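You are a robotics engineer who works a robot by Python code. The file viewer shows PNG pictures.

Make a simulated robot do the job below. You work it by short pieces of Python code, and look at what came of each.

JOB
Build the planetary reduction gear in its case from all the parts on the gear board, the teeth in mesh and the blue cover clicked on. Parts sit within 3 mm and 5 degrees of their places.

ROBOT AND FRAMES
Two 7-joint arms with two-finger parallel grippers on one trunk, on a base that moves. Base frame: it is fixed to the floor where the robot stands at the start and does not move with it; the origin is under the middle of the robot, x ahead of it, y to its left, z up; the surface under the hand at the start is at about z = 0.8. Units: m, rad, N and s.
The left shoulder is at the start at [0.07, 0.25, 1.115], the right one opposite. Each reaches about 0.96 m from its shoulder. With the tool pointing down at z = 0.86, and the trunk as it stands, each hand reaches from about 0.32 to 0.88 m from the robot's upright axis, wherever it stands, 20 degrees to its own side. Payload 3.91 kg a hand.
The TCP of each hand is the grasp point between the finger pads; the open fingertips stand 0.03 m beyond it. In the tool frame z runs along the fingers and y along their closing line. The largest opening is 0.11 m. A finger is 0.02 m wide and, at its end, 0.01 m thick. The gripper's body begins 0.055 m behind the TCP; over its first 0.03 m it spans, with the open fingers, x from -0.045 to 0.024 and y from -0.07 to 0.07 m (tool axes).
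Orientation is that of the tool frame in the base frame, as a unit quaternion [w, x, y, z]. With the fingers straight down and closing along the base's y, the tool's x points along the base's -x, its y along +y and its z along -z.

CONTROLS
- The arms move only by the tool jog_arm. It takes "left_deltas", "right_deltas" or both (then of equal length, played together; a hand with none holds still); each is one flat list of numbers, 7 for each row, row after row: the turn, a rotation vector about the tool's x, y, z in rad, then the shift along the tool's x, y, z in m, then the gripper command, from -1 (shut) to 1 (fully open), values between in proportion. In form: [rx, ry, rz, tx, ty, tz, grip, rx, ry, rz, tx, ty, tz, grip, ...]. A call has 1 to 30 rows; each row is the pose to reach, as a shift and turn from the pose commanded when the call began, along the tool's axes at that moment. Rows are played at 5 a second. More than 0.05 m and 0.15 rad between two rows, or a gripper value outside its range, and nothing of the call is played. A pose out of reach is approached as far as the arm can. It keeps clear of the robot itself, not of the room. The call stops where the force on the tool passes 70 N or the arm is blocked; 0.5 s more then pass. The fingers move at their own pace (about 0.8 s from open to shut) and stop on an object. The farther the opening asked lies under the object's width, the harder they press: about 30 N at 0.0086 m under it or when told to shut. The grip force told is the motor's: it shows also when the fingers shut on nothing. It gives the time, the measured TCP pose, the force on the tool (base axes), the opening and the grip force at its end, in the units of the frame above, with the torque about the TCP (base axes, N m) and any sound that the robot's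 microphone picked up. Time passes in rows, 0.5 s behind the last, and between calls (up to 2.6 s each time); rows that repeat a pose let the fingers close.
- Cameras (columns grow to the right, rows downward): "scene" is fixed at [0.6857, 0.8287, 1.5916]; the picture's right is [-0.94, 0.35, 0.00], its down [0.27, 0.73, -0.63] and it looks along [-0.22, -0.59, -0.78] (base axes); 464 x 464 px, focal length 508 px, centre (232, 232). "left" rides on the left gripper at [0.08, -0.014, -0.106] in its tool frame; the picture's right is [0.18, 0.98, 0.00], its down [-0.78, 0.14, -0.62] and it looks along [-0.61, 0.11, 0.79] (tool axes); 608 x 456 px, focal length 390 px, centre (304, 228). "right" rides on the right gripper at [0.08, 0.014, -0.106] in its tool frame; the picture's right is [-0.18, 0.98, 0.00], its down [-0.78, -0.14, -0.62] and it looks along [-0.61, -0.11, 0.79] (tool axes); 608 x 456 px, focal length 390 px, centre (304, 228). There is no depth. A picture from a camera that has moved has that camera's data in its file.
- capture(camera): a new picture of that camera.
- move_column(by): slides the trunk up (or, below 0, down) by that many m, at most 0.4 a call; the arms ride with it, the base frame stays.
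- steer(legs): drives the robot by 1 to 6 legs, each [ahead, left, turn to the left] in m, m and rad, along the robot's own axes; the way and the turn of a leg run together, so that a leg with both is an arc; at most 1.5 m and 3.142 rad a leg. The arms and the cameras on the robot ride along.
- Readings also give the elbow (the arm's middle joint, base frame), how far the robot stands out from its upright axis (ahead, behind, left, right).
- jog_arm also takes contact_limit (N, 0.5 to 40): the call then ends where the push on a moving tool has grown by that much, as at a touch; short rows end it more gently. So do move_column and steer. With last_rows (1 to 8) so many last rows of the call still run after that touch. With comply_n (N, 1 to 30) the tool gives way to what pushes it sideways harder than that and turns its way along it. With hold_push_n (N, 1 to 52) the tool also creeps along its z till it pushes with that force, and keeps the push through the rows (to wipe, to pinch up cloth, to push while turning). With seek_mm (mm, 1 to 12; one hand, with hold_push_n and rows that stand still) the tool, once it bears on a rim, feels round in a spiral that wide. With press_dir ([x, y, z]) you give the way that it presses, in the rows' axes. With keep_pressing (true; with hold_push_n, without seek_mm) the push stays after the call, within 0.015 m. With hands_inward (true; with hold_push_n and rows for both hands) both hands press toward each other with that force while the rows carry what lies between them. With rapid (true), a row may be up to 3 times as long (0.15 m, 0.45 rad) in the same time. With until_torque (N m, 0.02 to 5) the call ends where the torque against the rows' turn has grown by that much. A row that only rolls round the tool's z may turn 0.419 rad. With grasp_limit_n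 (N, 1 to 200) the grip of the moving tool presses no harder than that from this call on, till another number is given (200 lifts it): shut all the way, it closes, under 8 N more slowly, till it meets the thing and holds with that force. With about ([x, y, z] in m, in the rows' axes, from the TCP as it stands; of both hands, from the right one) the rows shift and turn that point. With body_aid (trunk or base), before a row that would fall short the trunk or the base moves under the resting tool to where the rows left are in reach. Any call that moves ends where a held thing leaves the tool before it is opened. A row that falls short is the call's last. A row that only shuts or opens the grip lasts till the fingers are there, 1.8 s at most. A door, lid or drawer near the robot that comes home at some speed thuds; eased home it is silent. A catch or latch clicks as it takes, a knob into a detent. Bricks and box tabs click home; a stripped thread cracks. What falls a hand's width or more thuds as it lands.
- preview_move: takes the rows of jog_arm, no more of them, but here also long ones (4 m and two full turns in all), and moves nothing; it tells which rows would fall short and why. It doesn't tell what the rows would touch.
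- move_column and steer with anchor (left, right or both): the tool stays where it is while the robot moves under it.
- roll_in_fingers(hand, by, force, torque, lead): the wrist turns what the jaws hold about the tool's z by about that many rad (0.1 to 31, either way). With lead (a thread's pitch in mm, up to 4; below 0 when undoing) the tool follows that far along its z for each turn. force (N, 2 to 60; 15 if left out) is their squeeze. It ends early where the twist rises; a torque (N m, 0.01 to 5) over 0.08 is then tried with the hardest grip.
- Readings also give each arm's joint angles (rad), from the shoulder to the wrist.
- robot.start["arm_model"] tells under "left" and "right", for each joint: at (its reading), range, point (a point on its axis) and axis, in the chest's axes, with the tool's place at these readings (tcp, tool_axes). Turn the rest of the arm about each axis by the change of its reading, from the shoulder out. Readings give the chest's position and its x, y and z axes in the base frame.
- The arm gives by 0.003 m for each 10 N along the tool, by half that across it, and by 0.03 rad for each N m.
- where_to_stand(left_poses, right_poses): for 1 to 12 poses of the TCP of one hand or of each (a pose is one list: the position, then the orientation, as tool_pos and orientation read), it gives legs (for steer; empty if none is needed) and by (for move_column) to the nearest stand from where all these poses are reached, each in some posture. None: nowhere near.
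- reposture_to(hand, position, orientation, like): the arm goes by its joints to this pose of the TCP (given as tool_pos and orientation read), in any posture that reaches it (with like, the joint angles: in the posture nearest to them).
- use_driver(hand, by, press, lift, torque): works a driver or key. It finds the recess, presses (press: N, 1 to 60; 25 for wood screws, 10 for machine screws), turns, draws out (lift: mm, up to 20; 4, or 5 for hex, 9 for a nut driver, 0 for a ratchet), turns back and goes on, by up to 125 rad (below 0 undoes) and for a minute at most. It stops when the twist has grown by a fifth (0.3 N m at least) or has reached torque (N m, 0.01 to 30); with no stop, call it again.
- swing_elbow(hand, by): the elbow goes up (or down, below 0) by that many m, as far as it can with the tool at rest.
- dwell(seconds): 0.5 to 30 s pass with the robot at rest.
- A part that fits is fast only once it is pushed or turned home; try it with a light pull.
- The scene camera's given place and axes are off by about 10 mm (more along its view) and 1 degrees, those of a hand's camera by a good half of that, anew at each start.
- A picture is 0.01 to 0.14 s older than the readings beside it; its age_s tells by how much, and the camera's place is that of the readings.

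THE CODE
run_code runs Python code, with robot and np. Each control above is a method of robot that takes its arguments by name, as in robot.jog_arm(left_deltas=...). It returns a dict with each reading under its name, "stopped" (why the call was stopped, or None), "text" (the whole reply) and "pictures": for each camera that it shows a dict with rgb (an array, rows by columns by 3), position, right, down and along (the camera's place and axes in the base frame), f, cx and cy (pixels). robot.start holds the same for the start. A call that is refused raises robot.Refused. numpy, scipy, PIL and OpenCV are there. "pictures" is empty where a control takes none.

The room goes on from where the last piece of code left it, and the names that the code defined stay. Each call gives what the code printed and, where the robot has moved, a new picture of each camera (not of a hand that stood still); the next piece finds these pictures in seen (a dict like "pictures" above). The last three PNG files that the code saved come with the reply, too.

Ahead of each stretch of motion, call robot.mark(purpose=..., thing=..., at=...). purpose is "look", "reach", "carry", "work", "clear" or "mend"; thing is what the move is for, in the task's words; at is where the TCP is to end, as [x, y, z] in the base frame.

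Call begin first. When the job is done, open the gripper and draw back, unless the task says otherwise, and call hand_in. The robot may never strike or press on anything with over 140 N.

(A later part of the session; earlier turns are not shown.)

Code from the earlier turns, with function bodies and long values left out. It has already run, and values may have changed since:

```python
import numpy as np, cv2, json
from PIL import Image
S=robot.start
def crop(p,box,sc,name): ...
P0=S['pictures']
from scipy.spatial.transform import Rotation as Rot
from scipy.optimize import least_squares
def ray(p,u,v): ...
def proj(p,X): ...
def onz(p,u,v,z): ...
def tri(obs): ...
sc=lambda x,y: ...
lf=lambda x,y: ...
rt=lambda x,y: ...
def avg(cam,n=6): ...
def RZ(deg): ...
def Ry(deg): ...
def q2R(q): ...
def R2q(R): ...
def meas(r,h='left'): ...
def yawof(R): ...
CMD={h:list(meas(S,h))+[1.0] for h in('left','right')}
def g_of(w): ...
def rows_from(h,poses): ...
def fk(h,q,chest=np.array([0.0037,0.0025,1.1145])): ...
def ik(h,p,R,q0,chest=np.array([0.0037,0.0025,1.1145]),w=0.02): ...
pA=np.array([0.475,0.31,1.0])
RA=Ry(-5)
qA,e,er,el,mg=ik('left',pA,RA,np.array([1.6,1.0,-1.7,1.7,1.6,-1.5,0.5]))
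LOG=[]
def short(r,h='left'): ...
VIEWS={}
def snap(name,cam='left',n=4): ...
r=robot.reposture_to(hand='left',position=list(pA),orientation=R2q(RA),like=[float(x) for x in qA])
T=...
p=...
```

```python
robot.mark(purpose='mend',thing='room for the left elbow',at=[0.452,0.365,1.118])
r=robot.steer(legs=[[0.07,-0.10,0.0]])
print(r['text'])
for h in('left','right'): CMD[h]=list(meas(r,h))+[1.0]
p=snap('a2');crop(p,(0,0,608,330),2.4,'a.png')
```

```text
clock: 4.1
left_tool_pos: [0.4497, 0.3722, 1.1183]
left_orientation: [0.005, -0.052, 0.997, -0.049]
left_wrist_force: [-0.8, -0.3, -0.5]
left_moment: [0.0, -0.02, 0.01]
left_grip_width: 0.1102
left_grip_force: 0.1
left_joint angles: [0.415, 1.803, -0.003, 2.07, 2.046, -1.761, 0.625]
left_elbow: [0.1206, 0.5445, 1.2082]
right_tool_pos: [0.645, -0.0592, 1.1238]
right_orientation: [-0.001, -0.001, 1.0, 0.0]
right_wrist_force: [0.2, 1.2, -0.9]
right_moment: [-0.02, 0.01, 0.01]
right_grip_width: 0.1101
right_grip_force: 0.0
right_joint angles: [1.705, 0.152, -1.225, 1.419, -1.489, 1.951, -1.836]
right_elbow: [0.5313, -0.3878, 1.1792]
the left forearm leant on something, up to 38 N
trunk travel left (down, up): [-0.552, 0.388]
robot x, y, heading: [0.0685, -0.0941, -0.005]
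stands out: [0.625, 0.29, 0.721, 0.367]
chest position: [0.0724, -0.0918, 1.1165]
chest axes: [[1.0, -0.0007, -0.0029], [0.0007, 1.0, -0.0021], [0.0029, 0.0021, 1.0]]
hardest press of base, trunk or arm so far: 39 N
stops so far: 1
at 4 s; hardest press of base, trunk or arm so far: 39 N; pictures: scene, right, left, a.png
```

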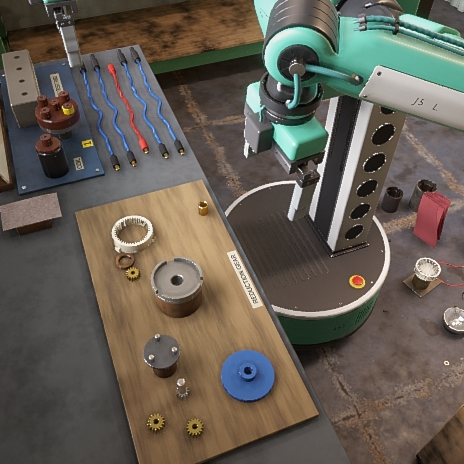

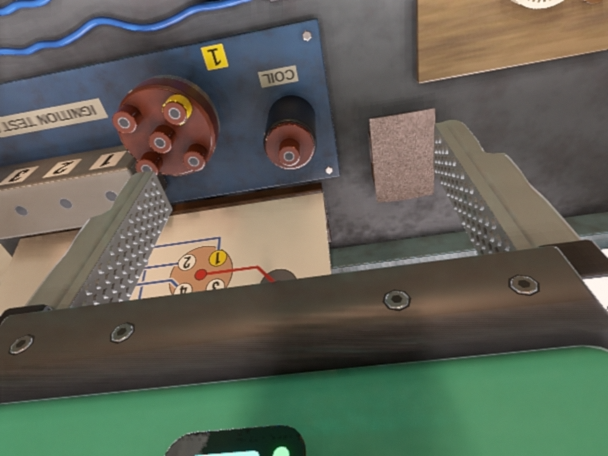

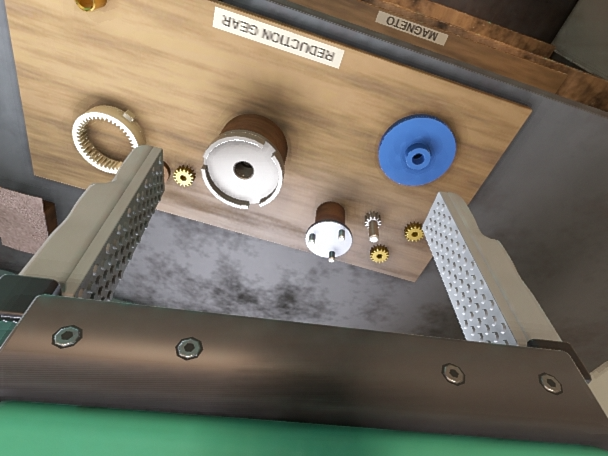

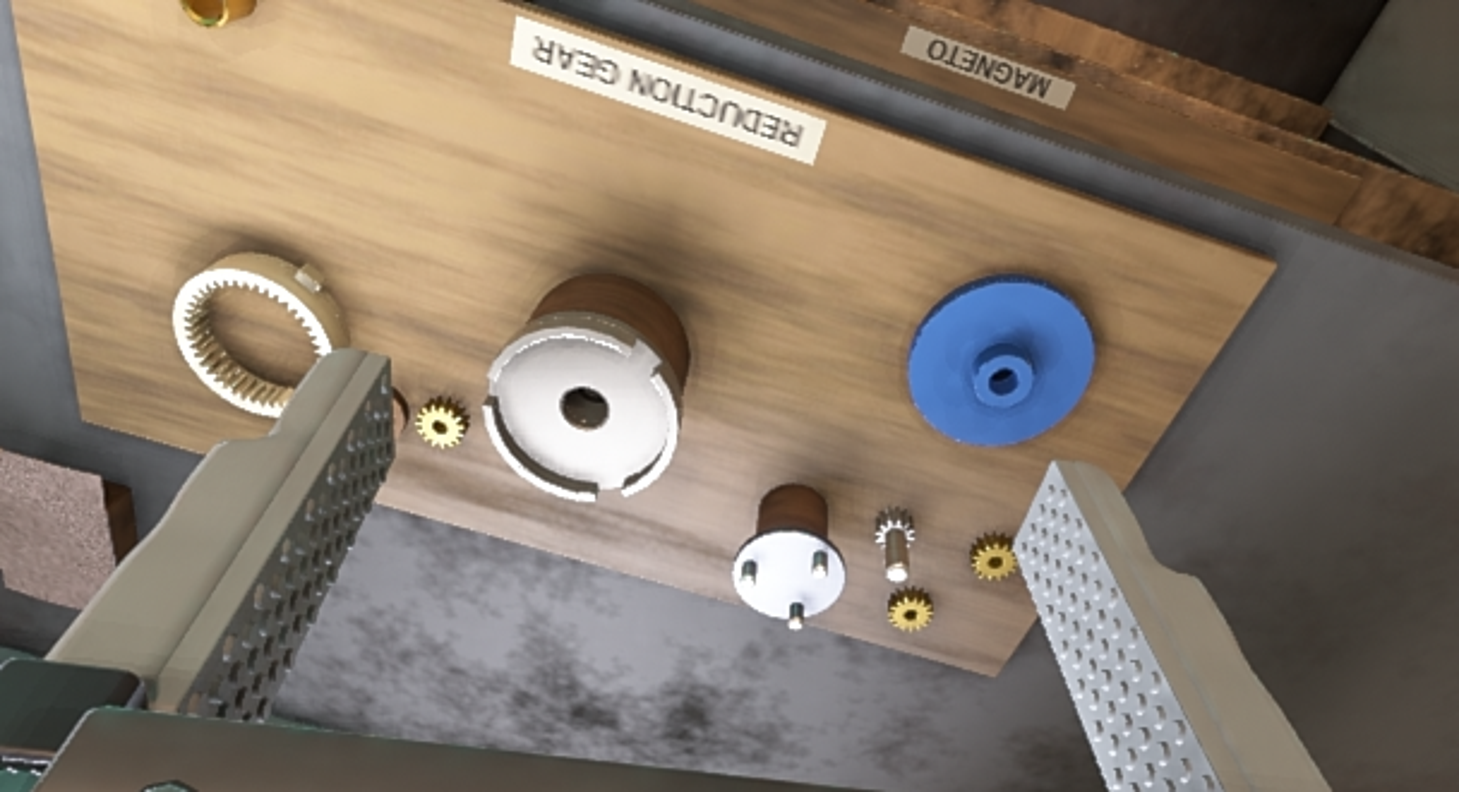

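```python
CH=np.array(r['chest position'])
pA=np.array([0.485,0.28,0.99]);RA=Ry(0)
qA,e,er,el,mg=ik('left',pA,RA,np.array([1.6,1.0,-1.7,1.7,1.6,-1.5,0.5]),chest=CH);print(qA.round(2),e,el,mg)
q0=np.array(r['left_joint angles'])
ys=[]
for s in np.linspace(0,1,9):
    P,Q,pts=fk('left',q0+(qA-q0)*s,CH);print(P.round(3),Q[:,2].round(2),pts[3].round(3));ys.append(pts[3][1])
if max(ys)<0.57:
    robot.mark(purpose='reach',thing='brass bush',at=[0.49,0.13,0.83])
    r=robot.reposture_to(hand='left',position=list(pA),orientation=R2q(RA),like=[float(x) for x in qA])
    print(r['text']);CMD['left']=[pA.copy(),RA.copy(),1.0] if not r['stopped'] else list(meas(r))+[1.0]
    p=snap('a3');crop(p,(0,0,608,330),2.4,'a.png')
```

```text
[ 1.86  1.38 -1.7   2.24  1.72 -1.66  0.86] 1.981574770788464e-06 [0.22925457 0.54557565 1.14286909] 0.27496718826582756
[0.445 0.372 1.122] [ 0.02 -0.09 -1.  ] [0.12  0.545 1.21 ]
[0.444 0.376 1.096] [ 0.02 -0.12 -0.99] [0.117 0.55  1.185]
[0.447 0.371 1.072] [ 0.02 -0.15 -0.99] [0.122 0.554 1.161]
[0.453 0.36  1.049] [ 0.01 -0.16 -0.99] [0.133 0.556 1.142]
[0.46  0.344 1.03 ] [ 0.   -0.16 -0.99] [0.15  0.556 1.128]
[0.468 0.325 1.015] [-0.   -0.15 -0.99] [0.17  0.556 1.12 ]
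[0.475 0.307 1.004] [-0.01 -0.12 -0.99] [0.191 0.553 1.12 ]
[0.481 0.291 0.995] [-0.01 -0.07 -1.  ] [0.211 0.55  1.128]
[0.485 0.28  0.99 ] [ 0. -0. -1.] [0.229 0.546 1.143]
clock: 8.5
left_tool_pos: [0.4852, 0.2801, 0.9915]
left_orientation: [0.001, 0.001, 1.0, 0.001]
left_wrist_force: [-0.1, 0.1, 0.4]
left_moment: [-0.01, 0.03, 0.0]
left_grip_width: 0.1102
left_grip_force: 0.0
left_joint angles: [1.761, 1.393, -1.573, 2.253, 1.709, -1.693, 0.866]
left_elbow: [0.23, 0.5422, 1.1341]
right_tool_pos: [0.6453, -0.0595, 1.1236]
right_orientation: [-0.001, -0.001, 1.0, 0.0]
right_wrist_force: [-0.3, 0.6, -0.1]
right_moment: [-0.01, 0.02, -0.02]
right_grip_width: 0.1101
right_grip_force: 0.0
right_joint angles: [1.696, 0.15, -1.213, 1.421, -1.497, 1.96, -1.834]
right_elbow: [0.5359, -0.3829, 1.1784]
trunk travel left (down, up): [-0.552, 0.388]
robot x, y, heading: [0.0684, -0.0939, -0.005]
stands out: [0.625, 0.29, 0.715, 0.367]
chest position: [0.0733, -0.0931, 1.1164]
chest axes: [[1.0, -0.0006, -0.0035], [0.0006, 1.0, -0.0017], [0.0035, 0.0017, 1.0]]
hardest press of base, trunk or arm so far: 39 N
stops so far: 1
at 8 s; hardest press of base, trunk or arm so far: 39 N; pictures: scene, left, a.png
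```

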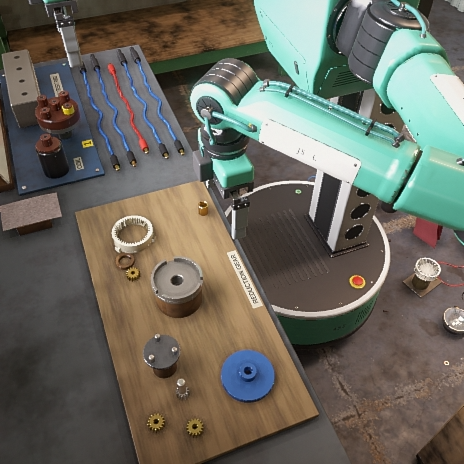

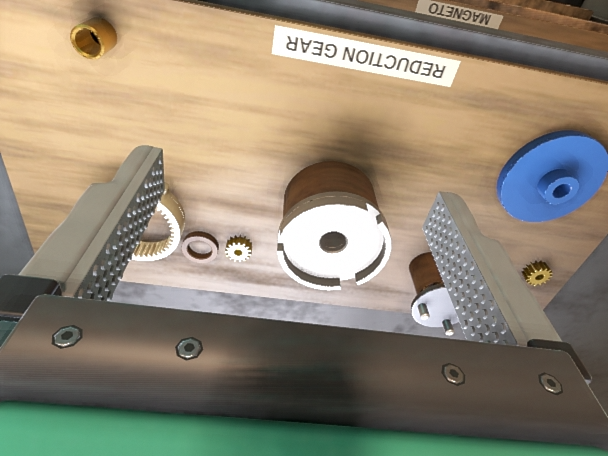

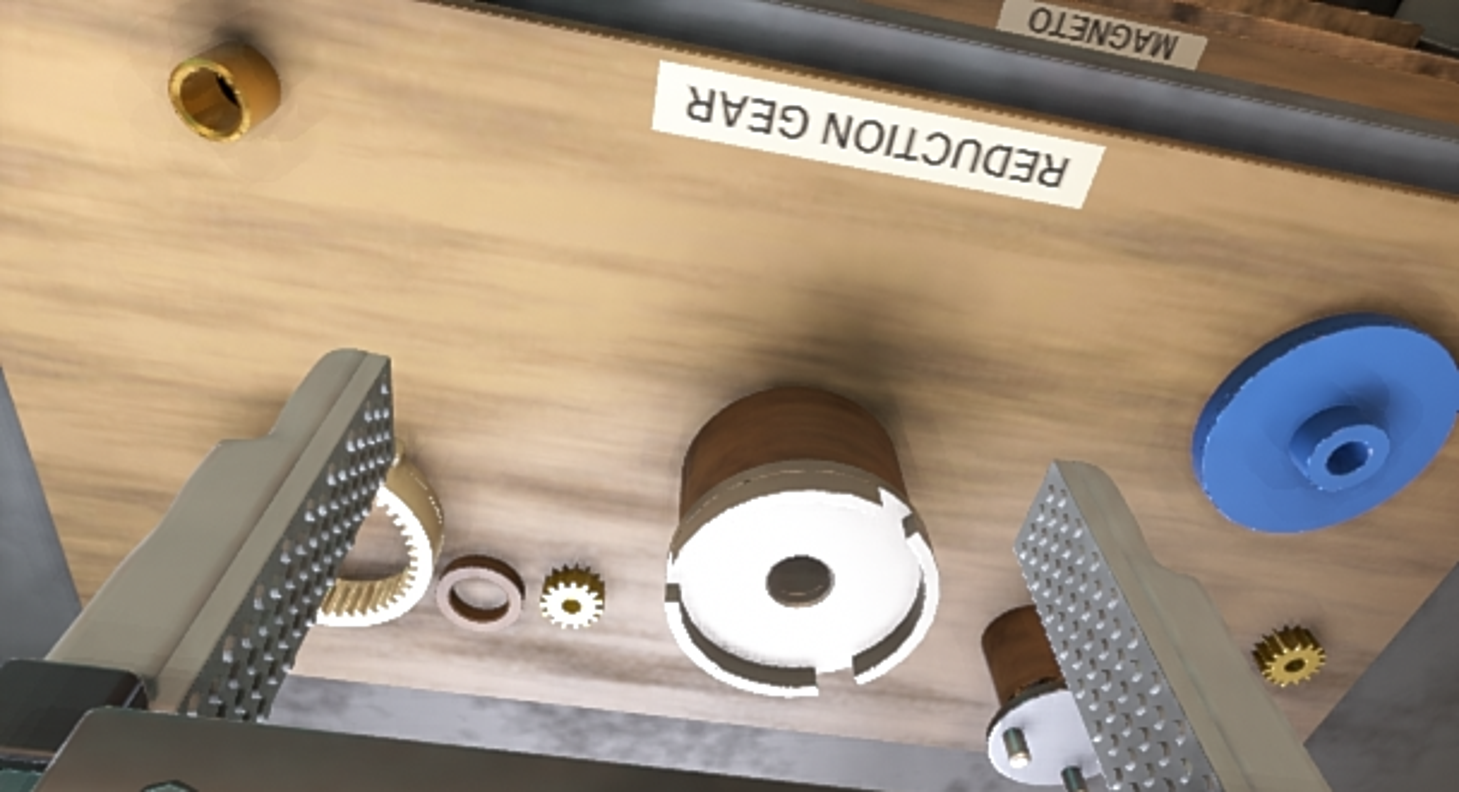

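```python
VIEWS['a0']=P0['left']
def cam_corr(p,c,dp=None):
    # c: rotvec(3), trans(3) in camera frame, f scale
    M=np.array([p['right'],p['down'],p['along']]).T
    u,s,vt=np.linalg.svd(M);M=u@vt
    pos=np.array(p['position'])+M@np.array(c[3:6])
    M2=M@Rot.from_rotvec(c[:3]).as_matrix()
    if dp is not None:
        pos=pos+dp[3:6];M2=Rot.from_rotvec(dp[:3]).as_matrix()@M2
    q=dict(p);q.update(position=pos,right=M2[:,0],down=M2[:,1],along=M2[:,2],f=p['f']*(1+(c[6] if len(c)>6 else 0)));return q
OBS={}
def add(v,s,ox,oy,**kw):
    for k,(x,y) in kw.items(): OBS[(v,k)]=(ox+x/s,oy+y/s)
add('a0',3,0,30,L1=(376,104),L2=(380,152),L3=(730,166),L4=(727,212),hole=(526,505),cov=(978,410),plA=(952,669),plB=(1028,600),bush=(32,135),sun=(911,630),c1=(1243,243),c3=(1069,722))
add('a1',2.4,0,0,L1=(285,115),L2=(286,157),L3=(578,208),L4=(573,247),cov=(765,444),plA=(722,652),plB=(792,605),sun=(687,619),c1=(1007,334),c3=(817,708))
add('a2',2.4,0,0,L1=(516,16),L2=(511,63),L3=(826,121),L4=(814,164),hole=(586,408),cov=(1002,380),plA=(910,614),plB=(994,562),plC=(440,428),sun=(897,573),c1=(1277,264),c3=(994,676),c2=(82,419))
add('a3',2.4,0,0,L1=(660,60),L2=(652,128),L3=(1105,147),L4=(1082,208),hole=(800,581),cov=(1349,457),plA=(1295,665),plC=(572,606),bush=(210,100))
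OBS[('a3','plB')]=OBS.pop(('a3','plA'))
def BA(OBS,verbose=True,fsig=0.002,extra=None):
    vs=sorted({v for v,k in OBS});ks=[k for k in sorted({k for v,k in OBS}) if sum((v,k) in OBS for v in vs)>1]
    X0=[tri([(VIEWS[v],*OBS[(v,k)]) for v in vs if (v,k) in OBS])[0] for k in ks]
    def f(x):
        c=x[:7];D=x[7:7+6*len(vs)].reshape(-1,6);X=x[7+6*len(vs):].reshape(-1,3);res=[]
        for i,v in enumerate(vs):
            q=cam_corr(VIEWS[v],c,D[i])
            for j,k in enumerate(ks):
                if (v,k) in OBS: res+=list((proj(q,X[j])-OBS[(v,k)])/0.4)
        return np.r_[res,c[:3]/0.01,c[3:6]/0.005,c[6]/fsig,(D[:,:3]/0.001).ravel(),(D[:,3:]/0.0004).ravel()]
    s=least_squares(f,np.r_[np.zeros(7+6*len(vs)),np.ravel(X0)],x_scale=0.001)
    c=s.x[:7];D=s.x[7:7+6*len(vs)].reshape(-1,6);X=dict(zip(ks,s.x[7+6*len(vs):].reshape(-1,3)))
    cov=np.linalg.inv(s.jac.T@s.jac)
    if verbose:
        print('cost',2*s.cost,len(s.fun)-len(s.x));print('c',c.round(4),'sd',np.sqrt(np.diag(cov))[:7].round(4))
        for v,d in zip(vs,D):print(v,d.round(4))
        for k in X:print(k,X[k].round(4))
    return c,dict(zip(vs,D)),X
C,DV,X=BA(OBS)
```

```text
cost 30.55326247878603 47
c [-0.0005  0.0076  0.0037  0.0036 -0.0034  0.0005 -0.    ] sd [0.0053 0.0034 0.0052 0.0035 0.0037 0.005  0.002 ]
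a0 [ 0.0008 -0.0007 -0.0009  0.0002  0.0001 -0.    ]
a1 [-0.0003  0.0008 -0.0004 -0.0002 -0.0001 -0.0001]
a2 [-0.0005 -0.      0.0014 -0.0001 -0.0001  0.0002]
a3 [-0.     -0.0001 -0.0002  0.0001  0.0001 -0.0001]
L1 [0.456  0.2627 0.8111]
L2 [0.4737 0.2629 0.811 ]
L3 [0.4556 0.3919 0.8117]
L4 [0.4732 0.3927 0.8114]
bush [0.4813 0.1508 0.833 ]
c1 [0.4507 0.5942 0.8106]
c3 [0.7227 0.5972 0.8043]
cov [0.5286 0.5027 0.8348]
hole [0.5861 0.328  0.8662]
plA [0.6805 0.5234 0.8223]
plB [0.6305 0.55   0.8232]
plC [0.649  0.2548 0.8227]
sun [0.6318 0.4936 0.8561]
at 8 s; hardest press of base, trunk or arm so far: 39 N; pictures: none, as the robot has not moved
```

```python
from scipy.spatial.transform import Slerp
def mj(s): return s*s*(3-2*s)
def path(h,way,v=0.16,w=0.5,minrows=2,smooth=0.03):
    # way: list of (p,R,g); rounded polyline, eased in time
    pts=[tuple(CMD[h])]+[(np.array(p,float),R,g) for p,R,g in way]
    L=[0]
    for a,b in zip(pts[:-1],pts[1:]):
        L.append(L[-1]+max(np.linalg.norm(b[0]-a[0])/v,Rot.from_matrix(a[1].T@b[1]).magnitude()/w,1e-4))
    L=np.array(L);sl=Slerp(L,Rot.from_matrix([x[1] for x in pts]))
    PP=np.array([x[0] for x in pts]);G=np.array([x[2] for x in pts])
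    n=max(minrows,int(np.ceil(L[-1]*5*1.25)))
    while True:
        s=np.arange(1,n+1)/n;t=(0.5*mj(s)+0.5*s)*L[-1];out=[]
        for ti in t:
            hw=min(smooth/v,ti,L[-1]-ti) if len(pts)>2 else 0
            tt=ti+np.linspace(-hw,hw,9)
            p=np.array([np.interp(tt,L,PP[:,k]).mean() for k in range(3)])
            out.append((p,sl(min(ti,L[-1])).as_matrix(),float(np.interp(ti,L,G))))
        al=[pts[0]]+out
        if all(np.linalg.norm(b[0]-a[0])<0.049 and Rot.from_matrix(a[1].T@b[1]).magnitude()<0.147 for a,b in zip(al[:-1],al[1:])): return out
        n+=1
def play(poses,h='left',**kw):
    global r
    assert len(poses)<=30,len(poses)
    r=robot.jog_arm(**{h+'_deltas':rows_from(h,poses)},**kw);LOG.append({k:v for k,v in r.items() if k!='pictures'})
    if r['stopped'] or any(k in kw for k in('hold_push_n','comply_n','seek_mm')): CMD[h]=list(meas(r,h))+[poses[-1][2]]
    else: CMD[h]=[poses[-1][0].copy(),poses[-1][1].copy(),poses[-1][2]]
    short(r,h);print('   cmd-meas mm',((CMD[h][0]-meas(r,h)[0])*1000).round(1));return r
def go(way,v=0.16,w=0.5,smooth=0.03,**kw): return play(path('left',way,v,w,smooth=smooth),**kw)
robot.mark(purpose='reach',thing='brass bush',at=[0.481,0.151,0.89])
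go([((0.481,0.151,0.89),Ry(-60),g_of(0.05))])
p=snap('b1');crop(p,(0,0,608,330),2.4,'a.png')
```

```text
t 11.5 stop: None pos [0.4811 0.1518 0.8897] yaw -59.9 tilt [-0.004 -0.002] F [0.2, 0.9, 0.3] M [0.01, -0.01, -0.04] w 0.05 gf 0.1
   | left joints allow a turn about the tool's z of: [3.142, -2.793]
   | hardest press of base, trunk or arm so far: 39 N
   | stops so far: 1
   cmd-meas mm [-0.1 -0.8  0.3]
at 12 s; hardest press of base, trunk or arm so far: 39 N; pictures: scene, left, a.png
```

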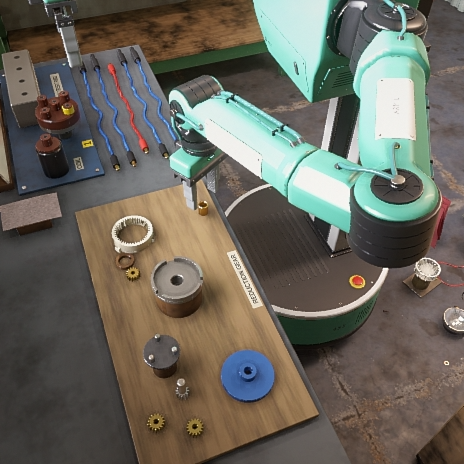

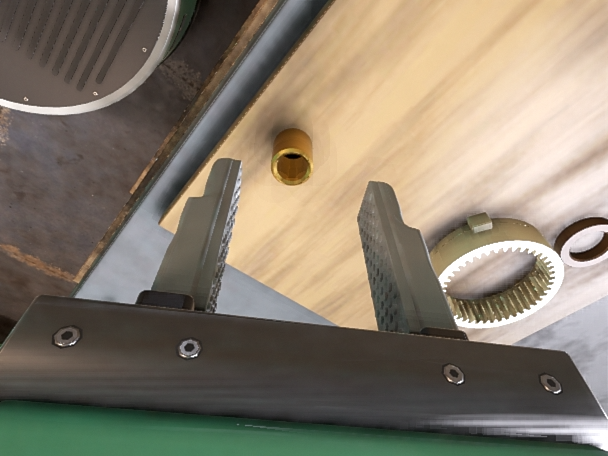

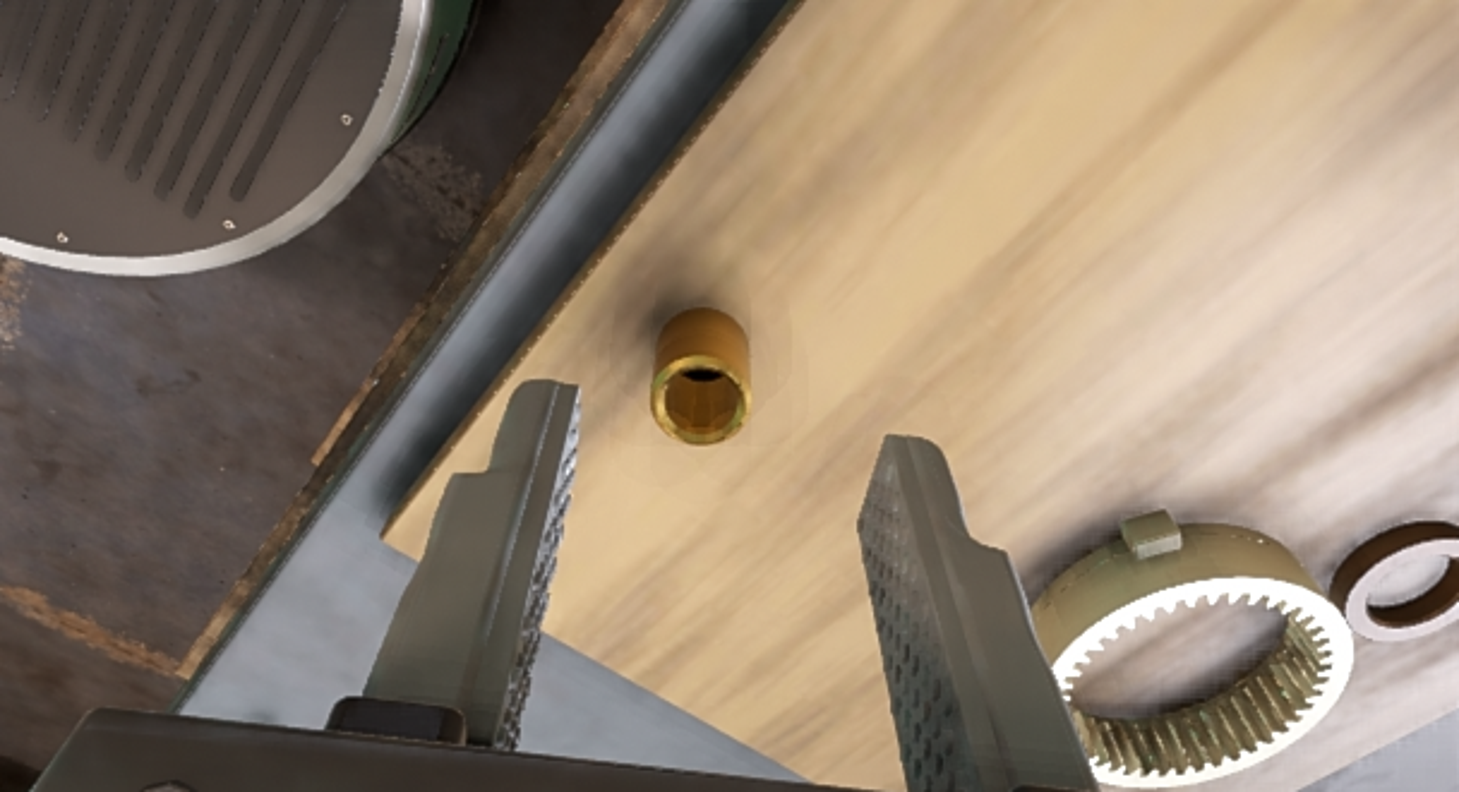

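```python
def zoom(p,box,sc,name,grid=10,marks=None,gamma=1.0):
    a=p['rgb'] if isinstance(p,dict) else p
    if gamma!=1: a=(255*(a/255.)**gamma).astype(np.uint8)
    im=np.array(Image.fromarray(a).crop(box).resize((int((box[2]-box[0])*sc),int((box[3]-box[1])*sc)),Image.BICUBIC)).copy()
    if marks is not None:
        for m,col in marks:
            for u,v in np.atleast_2d(m):
                cv2.circle(im,(int(round(((u-box[0])*sc-0.5)*16)),int(round(((v-box[1])*sc-0.5)*16))),20,col,-1,cv2.LINE_AA,4)
    if name: Image.fromarray(im).save(name)
    return im
zoom(VIEWS['b1'],(200,115,420,235),6,'a.png',gamma=0.7)
a=zoom(VIEWS['a3'],(125,135,185,225),8,None,gamma=0.7);b=zoom(VIEWS['a3'],(410,170,470,260),8,None,gamma=0.7)
Image.fromarray(np.hstack([a,b])).save('b.png')
```

```text
at 12 s; hardest press of base, trunk or arm so far: 39 N; pictures: a.png, b.png
```

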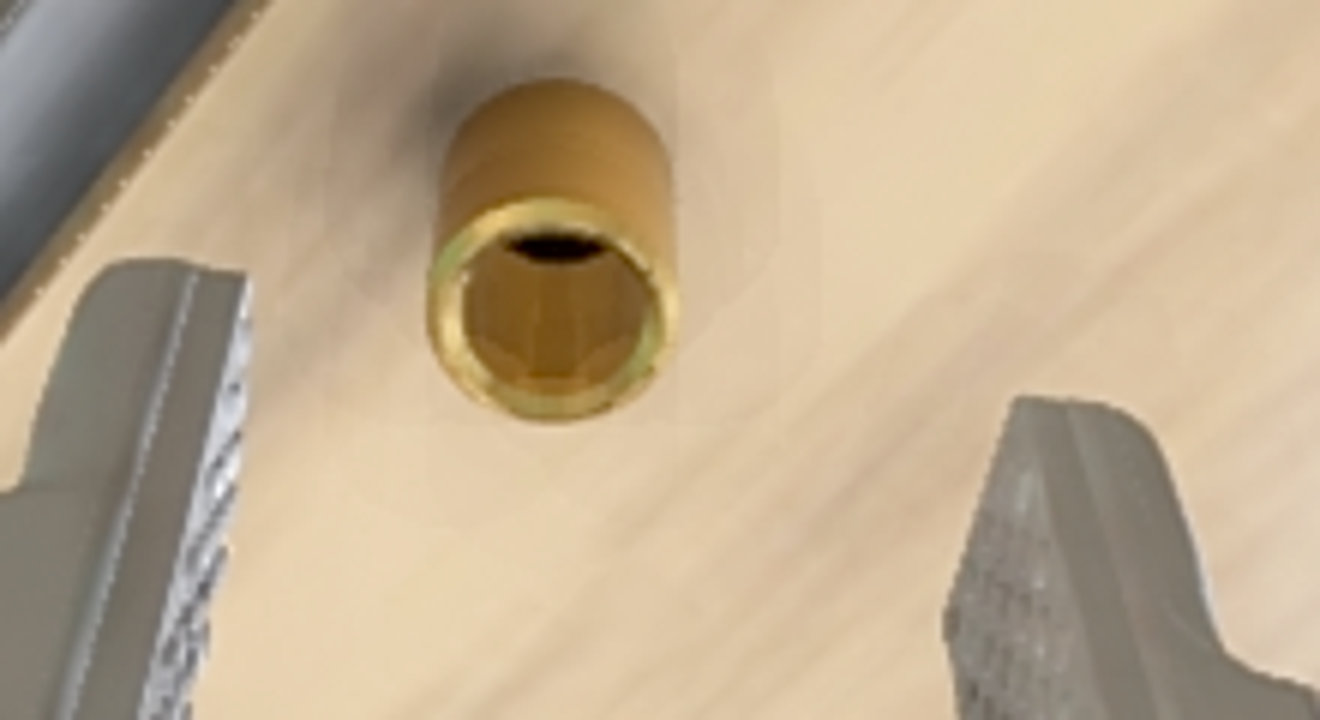

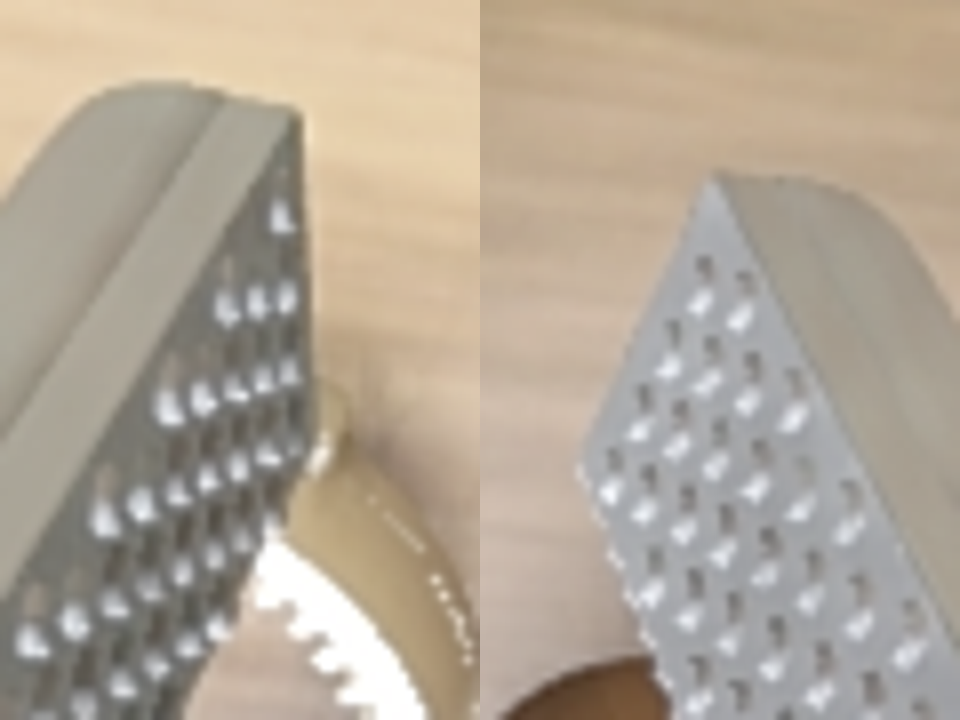

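```python
# nominal mount
def toolpose_from(r): return meas(r)
Ms=[];ts=[]
for v,rr in(('a0',S),('b1',r)):
    p,R=meas(rr);q=VIEWS[v];M=np.array([q['right'],q['down'],q['along']]).T
    Ms.append(R.T@M);ts.append(R.T@(q['position']-p))
print(Ms,ts)
MN=Rot.from_matrix(np.array(Ms)).mean().as_matrix();
# right axis has no z part in the tool frame
rr_=MN[:,0].copy();rr_[2]=0;rr_/=np.linalg.norm(rr_);aa=MN[:,2]-rr_*(rr_@MN[:,2]);aa/=np.linalg.norm(aa);MN=np.array([rr_,np.cross(aa,rr_),aa]).T
TN=np.mean(ts,0);print(MN,TN)
TOOLCAM=dict(position=TN,right=MN[:,0],down=MN[:,1],along=MN[:,2],f=389.5,cx=304.,cy=228.)
FO=[(0.1102,1,-1,162.6,148.4),(0.1102,-1,-1,164.5,190),(0.1102,1,1,439.5,191.75),(0.1102,-1,1,422.3,228.1),(0.05,1,-1,241.8,160.3),(0.05,1,1,369,181),(0.05,-1,1,357.2,218)]
add('b1',6,200,115,bush=(553,309))
add('b1',2.4,0,0,wash=(1421,590))
add('a3',2.4,0,0,wash=(480,597))
def BA(OBS,verbose=True,fsig=0.002):
    vs=sorted({v for v,k in OBS});ks=[k for k in sorted({k for v,k in OBS}) if sum((v,k) in OBS for v in vs)>1]
    X0=[tri([(VIEWS[v],*OBS[(v,k)]) for v in vs if (v,k) in OBS])[0] for k in ks]
    n0=11
    def f(x):
        c=x[:7];hw,tz,gap,zb=x[7:11];D=x[n0:n0+6*len(vs)].reshape(-1,6);X=x[n0+6*len(vs):].reshape(-1,3);res=[]
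        for i,v in enumerate(vs):
            q=cam_corr(VIEWS[v],c,D[i])
            for j,k in enumerate(ks):
                if (v,k) in OBS: res+=list((proj(q,X[j])-OBS[(v,k)])/0.4)
        q=cam_corr(TOOLCAM,c)
        for w,sx,sy,u,v in FO: res+=list((proj(q,[sx*hw,sy*(w/2+gap),tz])-[u,v])/0.6)
        for j,k in enumerate(ks):
            if k[0]=='L' and len(k)==2: res.append((X[j,2]-zb)/0.0003)
        return np.r_[res,(tz-0.03)/0.0015,gap/0.001,c[:3]/0.01,c[3:6]/0.005,c[6]/fsig,(D[:,:3]/0.001).ravel(),(D[:,3:]/0.0004).ravel()]
    s=least_squares(f,np.r_[np.zeros(7),0.009,0.03,0,0.81,np.zeros(6*len(vs)),np.ravel(X0)],x_scale=0.001)
    c=s.x[:7];D=s.x[n0:n0+6*len(vs)].reshape(-1,6);X=dict(zip(ks,s.x[n0+6*len(vs):].reshape(-1,3)))
    cov=np.linalg.inv(s.jac.T@s.jac)
    if verbose:
        print('cost',2*s.cost,len(s.fun)-len(s.x));print('c',s.x[:n0].round(4),'\nsd',np.sqrt(np.diag(cov))[:n0].round(4))
        for v,d in zip(vs,D):print(v,d.round(4))
        for k in X:print(k,X[k].round(4))
    return c,dict(zip(vs,D)),X
C,DV,X=BA(OBS)
```

```text
[array([[ 0.17899504, -0.77557165, -0.60527839],
       [ 0.9838    ,  0.1428    ,  0.108     ],
       [ 0.002658  , -0.61495237,  0.78859102]]), array([[ 1.77935486e-01, -7.75903541e-01, -6.05211398e-01],
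       [ 9.84013404e-01,  1.40327265e-01,  1.09392201e-01],
       [ 5.77467411e-05, -6.15027896e-01,  7.88479220e-01]])] [array([ 0.07990984, -0.0144    , -0.10484039]), array([ 0.07938343, -0.01304753, -0.10646377])]
[[ 0.17847606 -0.77589167 -0.60509373]
 [ 0.98394426  0.14073773  0.10975697]
 [ 0.         -0.61496749  0.78855246]] [ 0.07964663 -0.01372376 -0.10565208]
cost 41.4924971228075 66
c [-2.00e-03  8.40e-03  3.10e-03 -1.50e-03 -4.90e-03 -2.80e-03 -4.00e-04
  9.50e-03  3.01e-02  5.00e-04  8.14e-01] 
sd [0.0027 0.0022 0.0016 0.0004 0.001  0.0014 0.002  0.0001 0.0014 0.0002
 0.0019]
a0 [ 0.0008 -0.0009 -0.0009  0.0003  0.0001  0.    ]
a1 [-0.0004  0.0013 -0.0004 -0.0003 -0.0002 -0.0002]
a2 [-0.0004  0.0004  0.0013 -0.0002 -0.0001  0.0001]
a3 [ 0.0005 -0.0008 -0.0005  0.0003  0.0003 -0.0001]
b1 [-0.0003  0.0002  0.0003 -0.0001 -0.0002  0.0001]
L1 [0.4544 0.2577 0.814 ]
L2 [0.472  0.2579 0.814 ]
L3 [0.454  0.3868 0.814 ]
L4 [0.4716 0.3875 0.814 ]
bush [0.4789 0.1473 0.8376]
c1 [0.4489 0.5888 0.8134]
c3 [0.7206 0.5921 0.8074]
cov [0.5269 0.4975 0.8373]
hole [0.5843 0.3229 0.8687]
plA [0.6785 0.5183 0.8253]
plB [0.6286 0.5449 0.826 ]
plC [0.6473 0.2499 0.8252]
sun [0.6299 0.4885 0.8589]
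wash [0.6509 0.2143 0.8229]
at 12 s; hardest press of base, trunk or arm so far: 39 N; pictures: none, as the robot has not moved
```

```python
print(r['pictures'].keys())
for q in (r['pictures'].get('left'),VIEWS['b1'],seen['left'],robot.capture(camera='left')['pictures']['left']):
    if q: print(q['position'],q['right'],q['along'],q['age_s'])
print(r['left_tool_pos'],r['left_orientation'])
def tool_of(q):
    M=np.array([q['right'],q['down'],q['along']]).T;u,s,vt=np.linalg.svd(M);R=u@vt@MN.T
    return q['position']-R@np.array([0.08,-0.014,-0.106]),R
for v in VIEWS:
    p,R=tool_of(VIEWS[v]);print(v,p.round(4),np.round(R2q(R),4))
```

```text
dict_keys([])
[0.4304 0.2142 0.9962] [ 0.7621  0.6474 -0.0045] [ 0.3952 -0.4707 -0.7888] 0.055
[0.4304 0.2142 0.9962] [ 0.7621  0.6474 -0.0045] [ 0.3952 -0.4707 -0.7888] 0.055
[0.4304 0.2142 0.9962] [ 0.7621  0.6474 -0.0045] [ 0.3952 -0.4707 -0.7888] 0.055
[0.4811, 0.1518, 0.8897] [-0.001, 0.499, 0.866, -0.002]
a1 [0.3839 0.4656 1.1185] [ 0.0062 -0.0505  0.9974 -0.0506]
a2 [0.4502 0.3728 1.1182] [ 0.0061 -0.0516  0.9974 -0.049 ]
a3 [0.4843 0.2802 0.9907] [8.e-04 9.e-04 1.e+00 7.e-04]
a0 [0.3849 0.4416 1.1564] [-8.0e-04 -3.0e-04  1.0e+00 -1.3e-03]
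b1 [0.4822 0.1517 0.8902] [-0.001   0.4995  0.8663 -0.002 ]
at 12 s; hardest press of base, trunk or arm so far: 39 N; pictures: none, as the robot has not moved
```

```python
from scipy.ndimage import map_coordinates,gaussian_filter
TN=np.array([0.08,-0.014,-0.106])+np.array([-0.0002,0.0002,0.0002])
def V(v): return cam_corr(VIEWS[v],C,DV.get(v))
def circ(c,rad,ang): 
    a=np.radians(ang);return np.stack([c[0]+rad*np.cos(a),c[1]+rad*np.sin(a),c[2]+0*a],-1)
def edges(q,c,rad,ang,sw=2.5,pol=0,thr=4):
    im=q['rgb'].astype(float);uv=proj(q,circ(c,rad,ang));n=proj(q,circ(c,rad,ang+0.5))-proj(q,circ(c,rad,ang-0.5))
    t=n/np.linalg.norm(n,axis=1)[:,None];n=np.stack([t[:,1],-t[:,0]],1);n*=np.sign(((proj(q,circ(c,rad*1.02,ang))-uv)*n).sum(1))[:,None]
    s=np.arange(-sw-0.5,sw+0.51,0.125);out=[]
    for i in range(len(ang)):
        if not(3<uv[i,0]<im.shape[1]-3 and 3<uv[i,1]<im.shape[0]-3): continue
        pr=0
        for k in(-0.7,0,0.7):
            P=uv[i]+s[:,None]*n[i]+k*t[i]
            pr=pr+np.stack([map_coordinates(im[...,ch],[P[:,1]-0.5,P[:,0]-0.5],order=1) for ch in range(3)],1)/3
        d=pr[8:]-pr[:-8];g=np.linalg.norm(d,axis=1)
        if pol: g=g*(np.sign(d.sum(1))==pol)
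        g=gaussian_filter(g,2);j=np.argmax(g)
        if 0<j<len(g)-1 and g[j]>thr: out.append(uv[i]+s[4+j]*n[i])
    return np.array(out).reshape(-1,2)
def cres(q,c,rad,E):
    # pixel distance of edge points from the circle's image
    M=np.array([q['right'],q['down'],q['along']])
    def rr(E):
        d=np.c_[(E[:,0]-q['cx'])/q['f'],(E[:,1]-q['cy'])/q['f'],np.ones(len(E))]@M
        P=q['position']+d*((c[2]-q['position'][2])/d[:,2])[:,None]
        return np.hypot(P[:,0]-c[0],P[:,1]-c[1])
    r0=rr(E);gx=rr(E+[0.1,0])-r0;gy=rr(E+[0,0.1])-r0
    return (r0-rad)/(np.hypot(gx,gy)*10)
def facing(q,c): d=np.array(q['position'])-c;return np.degrees(np.arctan2(d[1],d[0]))
def fitcirc(specs,par,free,it=3,sw=2.5,pri=None,show=None):
    # specs: (view cam, z name or fn, r name, (a0,a1) relative to the side facing the camera, polarity)
    par=dict(par);val=lambda k,P:(k(P) if callable(k) else P[k])
    for k in range(it):
        Es=[]
        for q,zn,rn,arcs,pol in specs:
            c=np.array([par['x'],par['y'],val(zn,par)]);rad=val(rn,par);a=facing(q,c)
            ang=np.concatenate([a+np.arange(a0,a1,3.) for a0,a1 in np.reshape(arcs,(-1,2))])
            Es.append(edges(q,c,rad,ang,sw if k==0 else max(1.25,sw/(k+1)),pol))
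        def f(x):
            P=dict(par);P.update(zip(free,x))
            return np.concatenate([cres(q,np.array([P['x'],P['y'],val(zn,P)]),val(rn,P),E) for (q,zn,rn,_,_),E in zip(specs,Es) if len(E)])
        s=least_squares(f,[par[n] for n in free],loss='soft_l1',f_scale=0.3,x_scale=0.001);par.update(zip(free,s.x))
    print({k:round(float(v),4) for k,v in par.items()},'mad px %.2f'%np.median(abs(s.fun)),[len(E) for E in Es])
    if show:
        ims=[];qs=[]
        for q,*_ in specs:
            if not any(q is z for z in qs): qs.append(q)
        for q in qs:
            mk=[]
            for (q2,zn,rn,_,_),E in zip(specs,Es):
                if q2 is q:
                    mk.append((proj(q,circ([par['x'],par['y'],val(zn,par)],val(rn,par),np.arange(0,360,8.))),(255,0,0)))
                    if len(E): mk.append((E[::2],(0,255,0)))
            al=np.vstack([m for m,_ in mk]);cc=(al.min(0)+al.max(0))/2;h=int((al.max(0)-al.min(0)).max()/2+8)
            b=(int(cc[0])-h,int(cc[1])-h,int(cc[0])+h,int(cc[1])+h);S_=min(800,1500//len(qs))
            ims.append(cv2.resize(zoom(q,b,S_/(2*h),None,marks=mk,gamma=0.8),(S_,S_)))
        Image.fromarray(np.hstack(ims)).save(show)
    return par
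b1,a3,a2=V('b1'),V('a3'),V('a2')
FULL=(0,360);NEAR=(-70,70);FAR=(95,265)
bush=fitcirc([(b1,'zt','ro',FAR,0),(b1,'zt','ri',FULL,-0),(b1,'zb','ro',NEAR,0),(a3,'zt','ro',FAR,0),(a3,'zb','ro',NEAR,0)],dict(x=.4789,y=.1473,zt=.8376,zb=.814,ro=.0098,ri=.0075),['x','y','zt','zb','ro','ri'],show='a.png')
wash=fitcirc([(b1,'zt','ro',FULL,0),(b1,'zt','ri',FULL,0),(b1,'zb','ro',NEAR,0),(a3,'zt','ro',FULL,0),(a3,'zt','ri',FULL,0),(a3,'zb','ro',NEAR,0)],dict(x=.6509,y=.2143,zt=.821,zb=.814,ro=.017,ri=.0115),['x','y','zt','zb','ro','ri'],show='b.png')
hole=fitcirc([(a3,'z','r',FULL,0),(a2,'z','r',FULL,0),(V('a0'),'z','r',FULL,0)],dict(x=.5843,y=.3229,z=.8687,r=.0105),['x','y','z','r'],show='c.png')
```

```text
{'x': 0.4807, 'y': 0.145, 'zt': 0.8332, 'zb': 0.8112, 'ro': 0.01, 'ri': 0.0073} mad px 0.11 [46, 92, 47, 44, 45]
{'x': 0.6483, 'y': 0.2147, 'zt': 0.8228, 'zb': 0.8146, 'ro': 0.0156, 'ri': 0.0127} mad px 0.37 [15, 22, 33, 49, 50, 23]
{'x': 0.5845, 'y': 0.3229, 'z': 0.8692, 'r': 0.0107} mad px 0.13 [120, 118, 120]
at 12 s; hardest press of base, trunk or arm so far: 39 N; pictures: a.png, b.png, c.png
```

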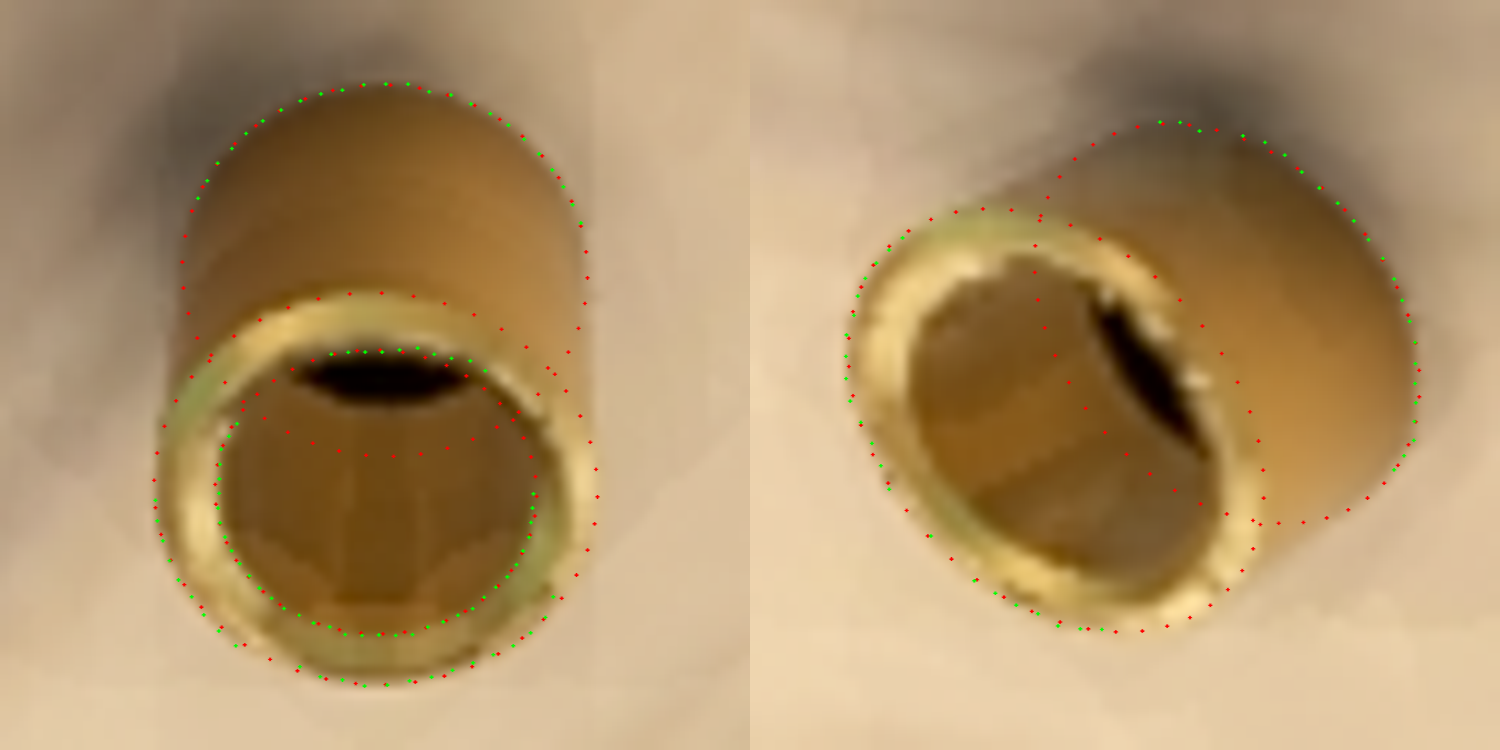

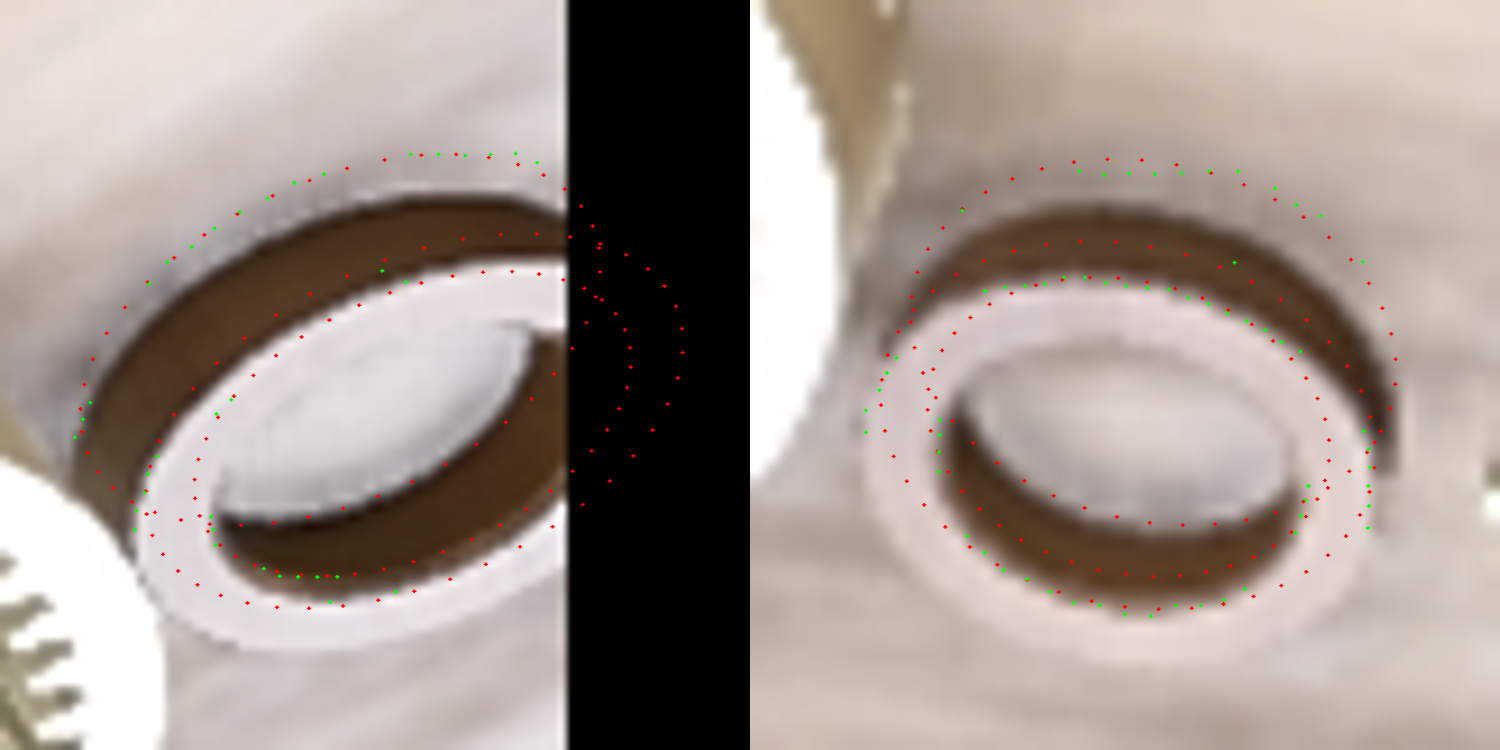

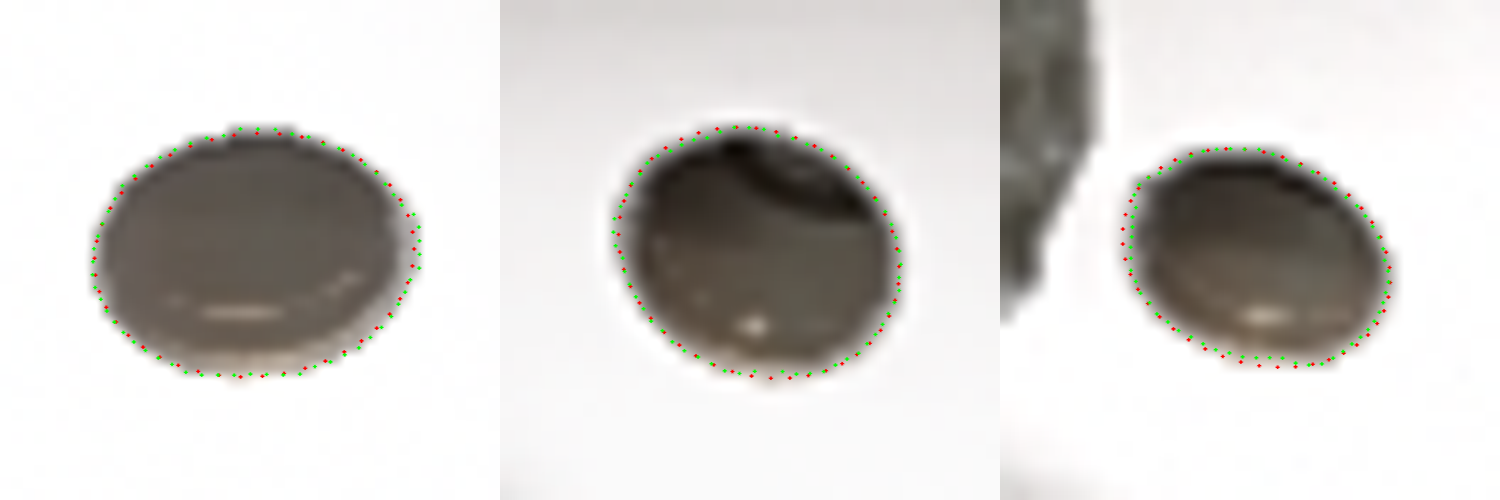

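```python
wash=fitcirc([(b1,'zt','ro',FULL,0),(b1,'zt','ri',FULL,0),(b1,'zb','ro',NEAR,0),(a3,'zt','ro',FULL,0),(a3,'zt','ri',FULL,0),(a3,'zb','ro',NEAR,0)],dict(x=.6509,y=.2143,zt=.8229,zb=.817,ro=.0165,ri=.0115),['x','y','zt','zb','ro','ri'],show='b.png')
def centre_obs(v,k,specs,par,zn):
    q=V(v);P=fitcirc([(q,)+s for s in specs],par,['x','y'],it=2,sw=1.5)
    OBS[(v,k)]=tuple(proj(q,[P['x'],P['y'],P[zn]]))
for v in('b1','a3'):
    centre_obs(v,'bush',[('zt','ro',FAR,0),('zt','ri',FULL,0),('zb','ro',NEAR,0)],bush,'zt')
    centre_obs(v,'wash',[('zt','ro',FULL,0),('zt','ri',FULL,0),('zb','ro',NEAR,0)],wash,'zt')
for v in('a0','a2','a3'): centre_obs(v,'hole',[('z','r',FULL,0)],hole,'z')
C,DV,X=BA(OBS)
```

```text
{'x': 0.6559, 'y': 0.2133, 'zt': 0.8193, 'zb': 0.8118, 'ro': 0.0167, 'ri': 0.012} mad px 0.13 [74, 78, 46, 120, 119, 47]
{'x': 0.4807, 'y': 0.145, 'zt': 0.8332, 'zb': 0.8112, 'ro': 0.01, 'ri': 0.0073} mad px 0.12 [45, 89, 47]
{'x': 0.6559, 'y': 0.2132, 'zt': 0.8193, 'zb': 0.8118, 'ro': 0.0167, 'ri': 0.012} mad px 0.12 [77, 82, 45]
{'x': 0.4807, 'y': 0.145, 'zt': 0.8332, 'zb': 0.8112, 'ro': 0.01, 'ri': 0.0073} mad px 0.13 [44, 96, 45]
{'x': 0.6558, 'y': 0.2136, 'zt': 0.8193, 'zb': 0.8118, 'ro': 0.0167, 'ri': 0.012} mad px 0.13 [120, 116, 47]
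{'x': 0.5844, 'y': 0.3229, 'z': 0.8692, 'r': 0.0107} mad px 0.24 [120]
{'x': 0.5846, 'y': 0.3229, 'z': 0.8692, 'r': 0.0107} mad px 0.11 [118]
{'x': 0.5845, 'y': 0.3229, 'z': 0.8692, 'r': 0.0107} mad px 0.13 [120]
cost 38.13539903381605 66
c [-1.600e-03  8.500e-03  3.000e-03 -1.500e-03 -4.800e-03 -3.000e-03
 -2.000e-04  9.500e-03  3.010e-02  5.000e-04  8.139e-01] 
sd [0.0027 0.0022 0.0016 0.0004 0.001  0.0014 0.0019 0.0001 0.0014 0.0002
 0.0019]
a0 [ 0.0007 -0.001  -0.0008  0.0003  0.0001  0.    ]
a1 [-0.0004  0.0013 -0.0004 -0.0003 -0.0002 -0.0002]
a2 [-0.0004  0.0004  0.0015 -0.0002 -0.      0.0001]
a3 [ 0.0004 -0.0007 -0.0005  0.0003  0.0003 -0.    ]
b1 [-0.0002  0.0002  0.0001 -0.0001 -0.0002  0.0001]
L1 [0.4543 0.2576 0.8139]
L2 [0.4719 0.2578 0.8139]
L3 [0.4539 0.3867 0.8139]
L4 [0.4715 0.3875 0.8139]
bush [0.4795 0.1465 0.8367]
c1 [0.4486 0.5887 0.8136]
c3 [0.7203 0.5921 0.8075]
cov [0.5268 0.4975 0.8372]
hole [0.5846 0.3228 0.869 ]
plA [0.6783 0.5183 0.8254]
plB [0.6286 0.5449 0.8259]
plC [0.6475 0.2498 0.8248]
sun [0.6296 0.4885 0.859 ]
wash [0.6557 0.2134 0.8194]
at 12 s; hardest press of base, trunk or arm so far: 39 N; pictures: b.png
```

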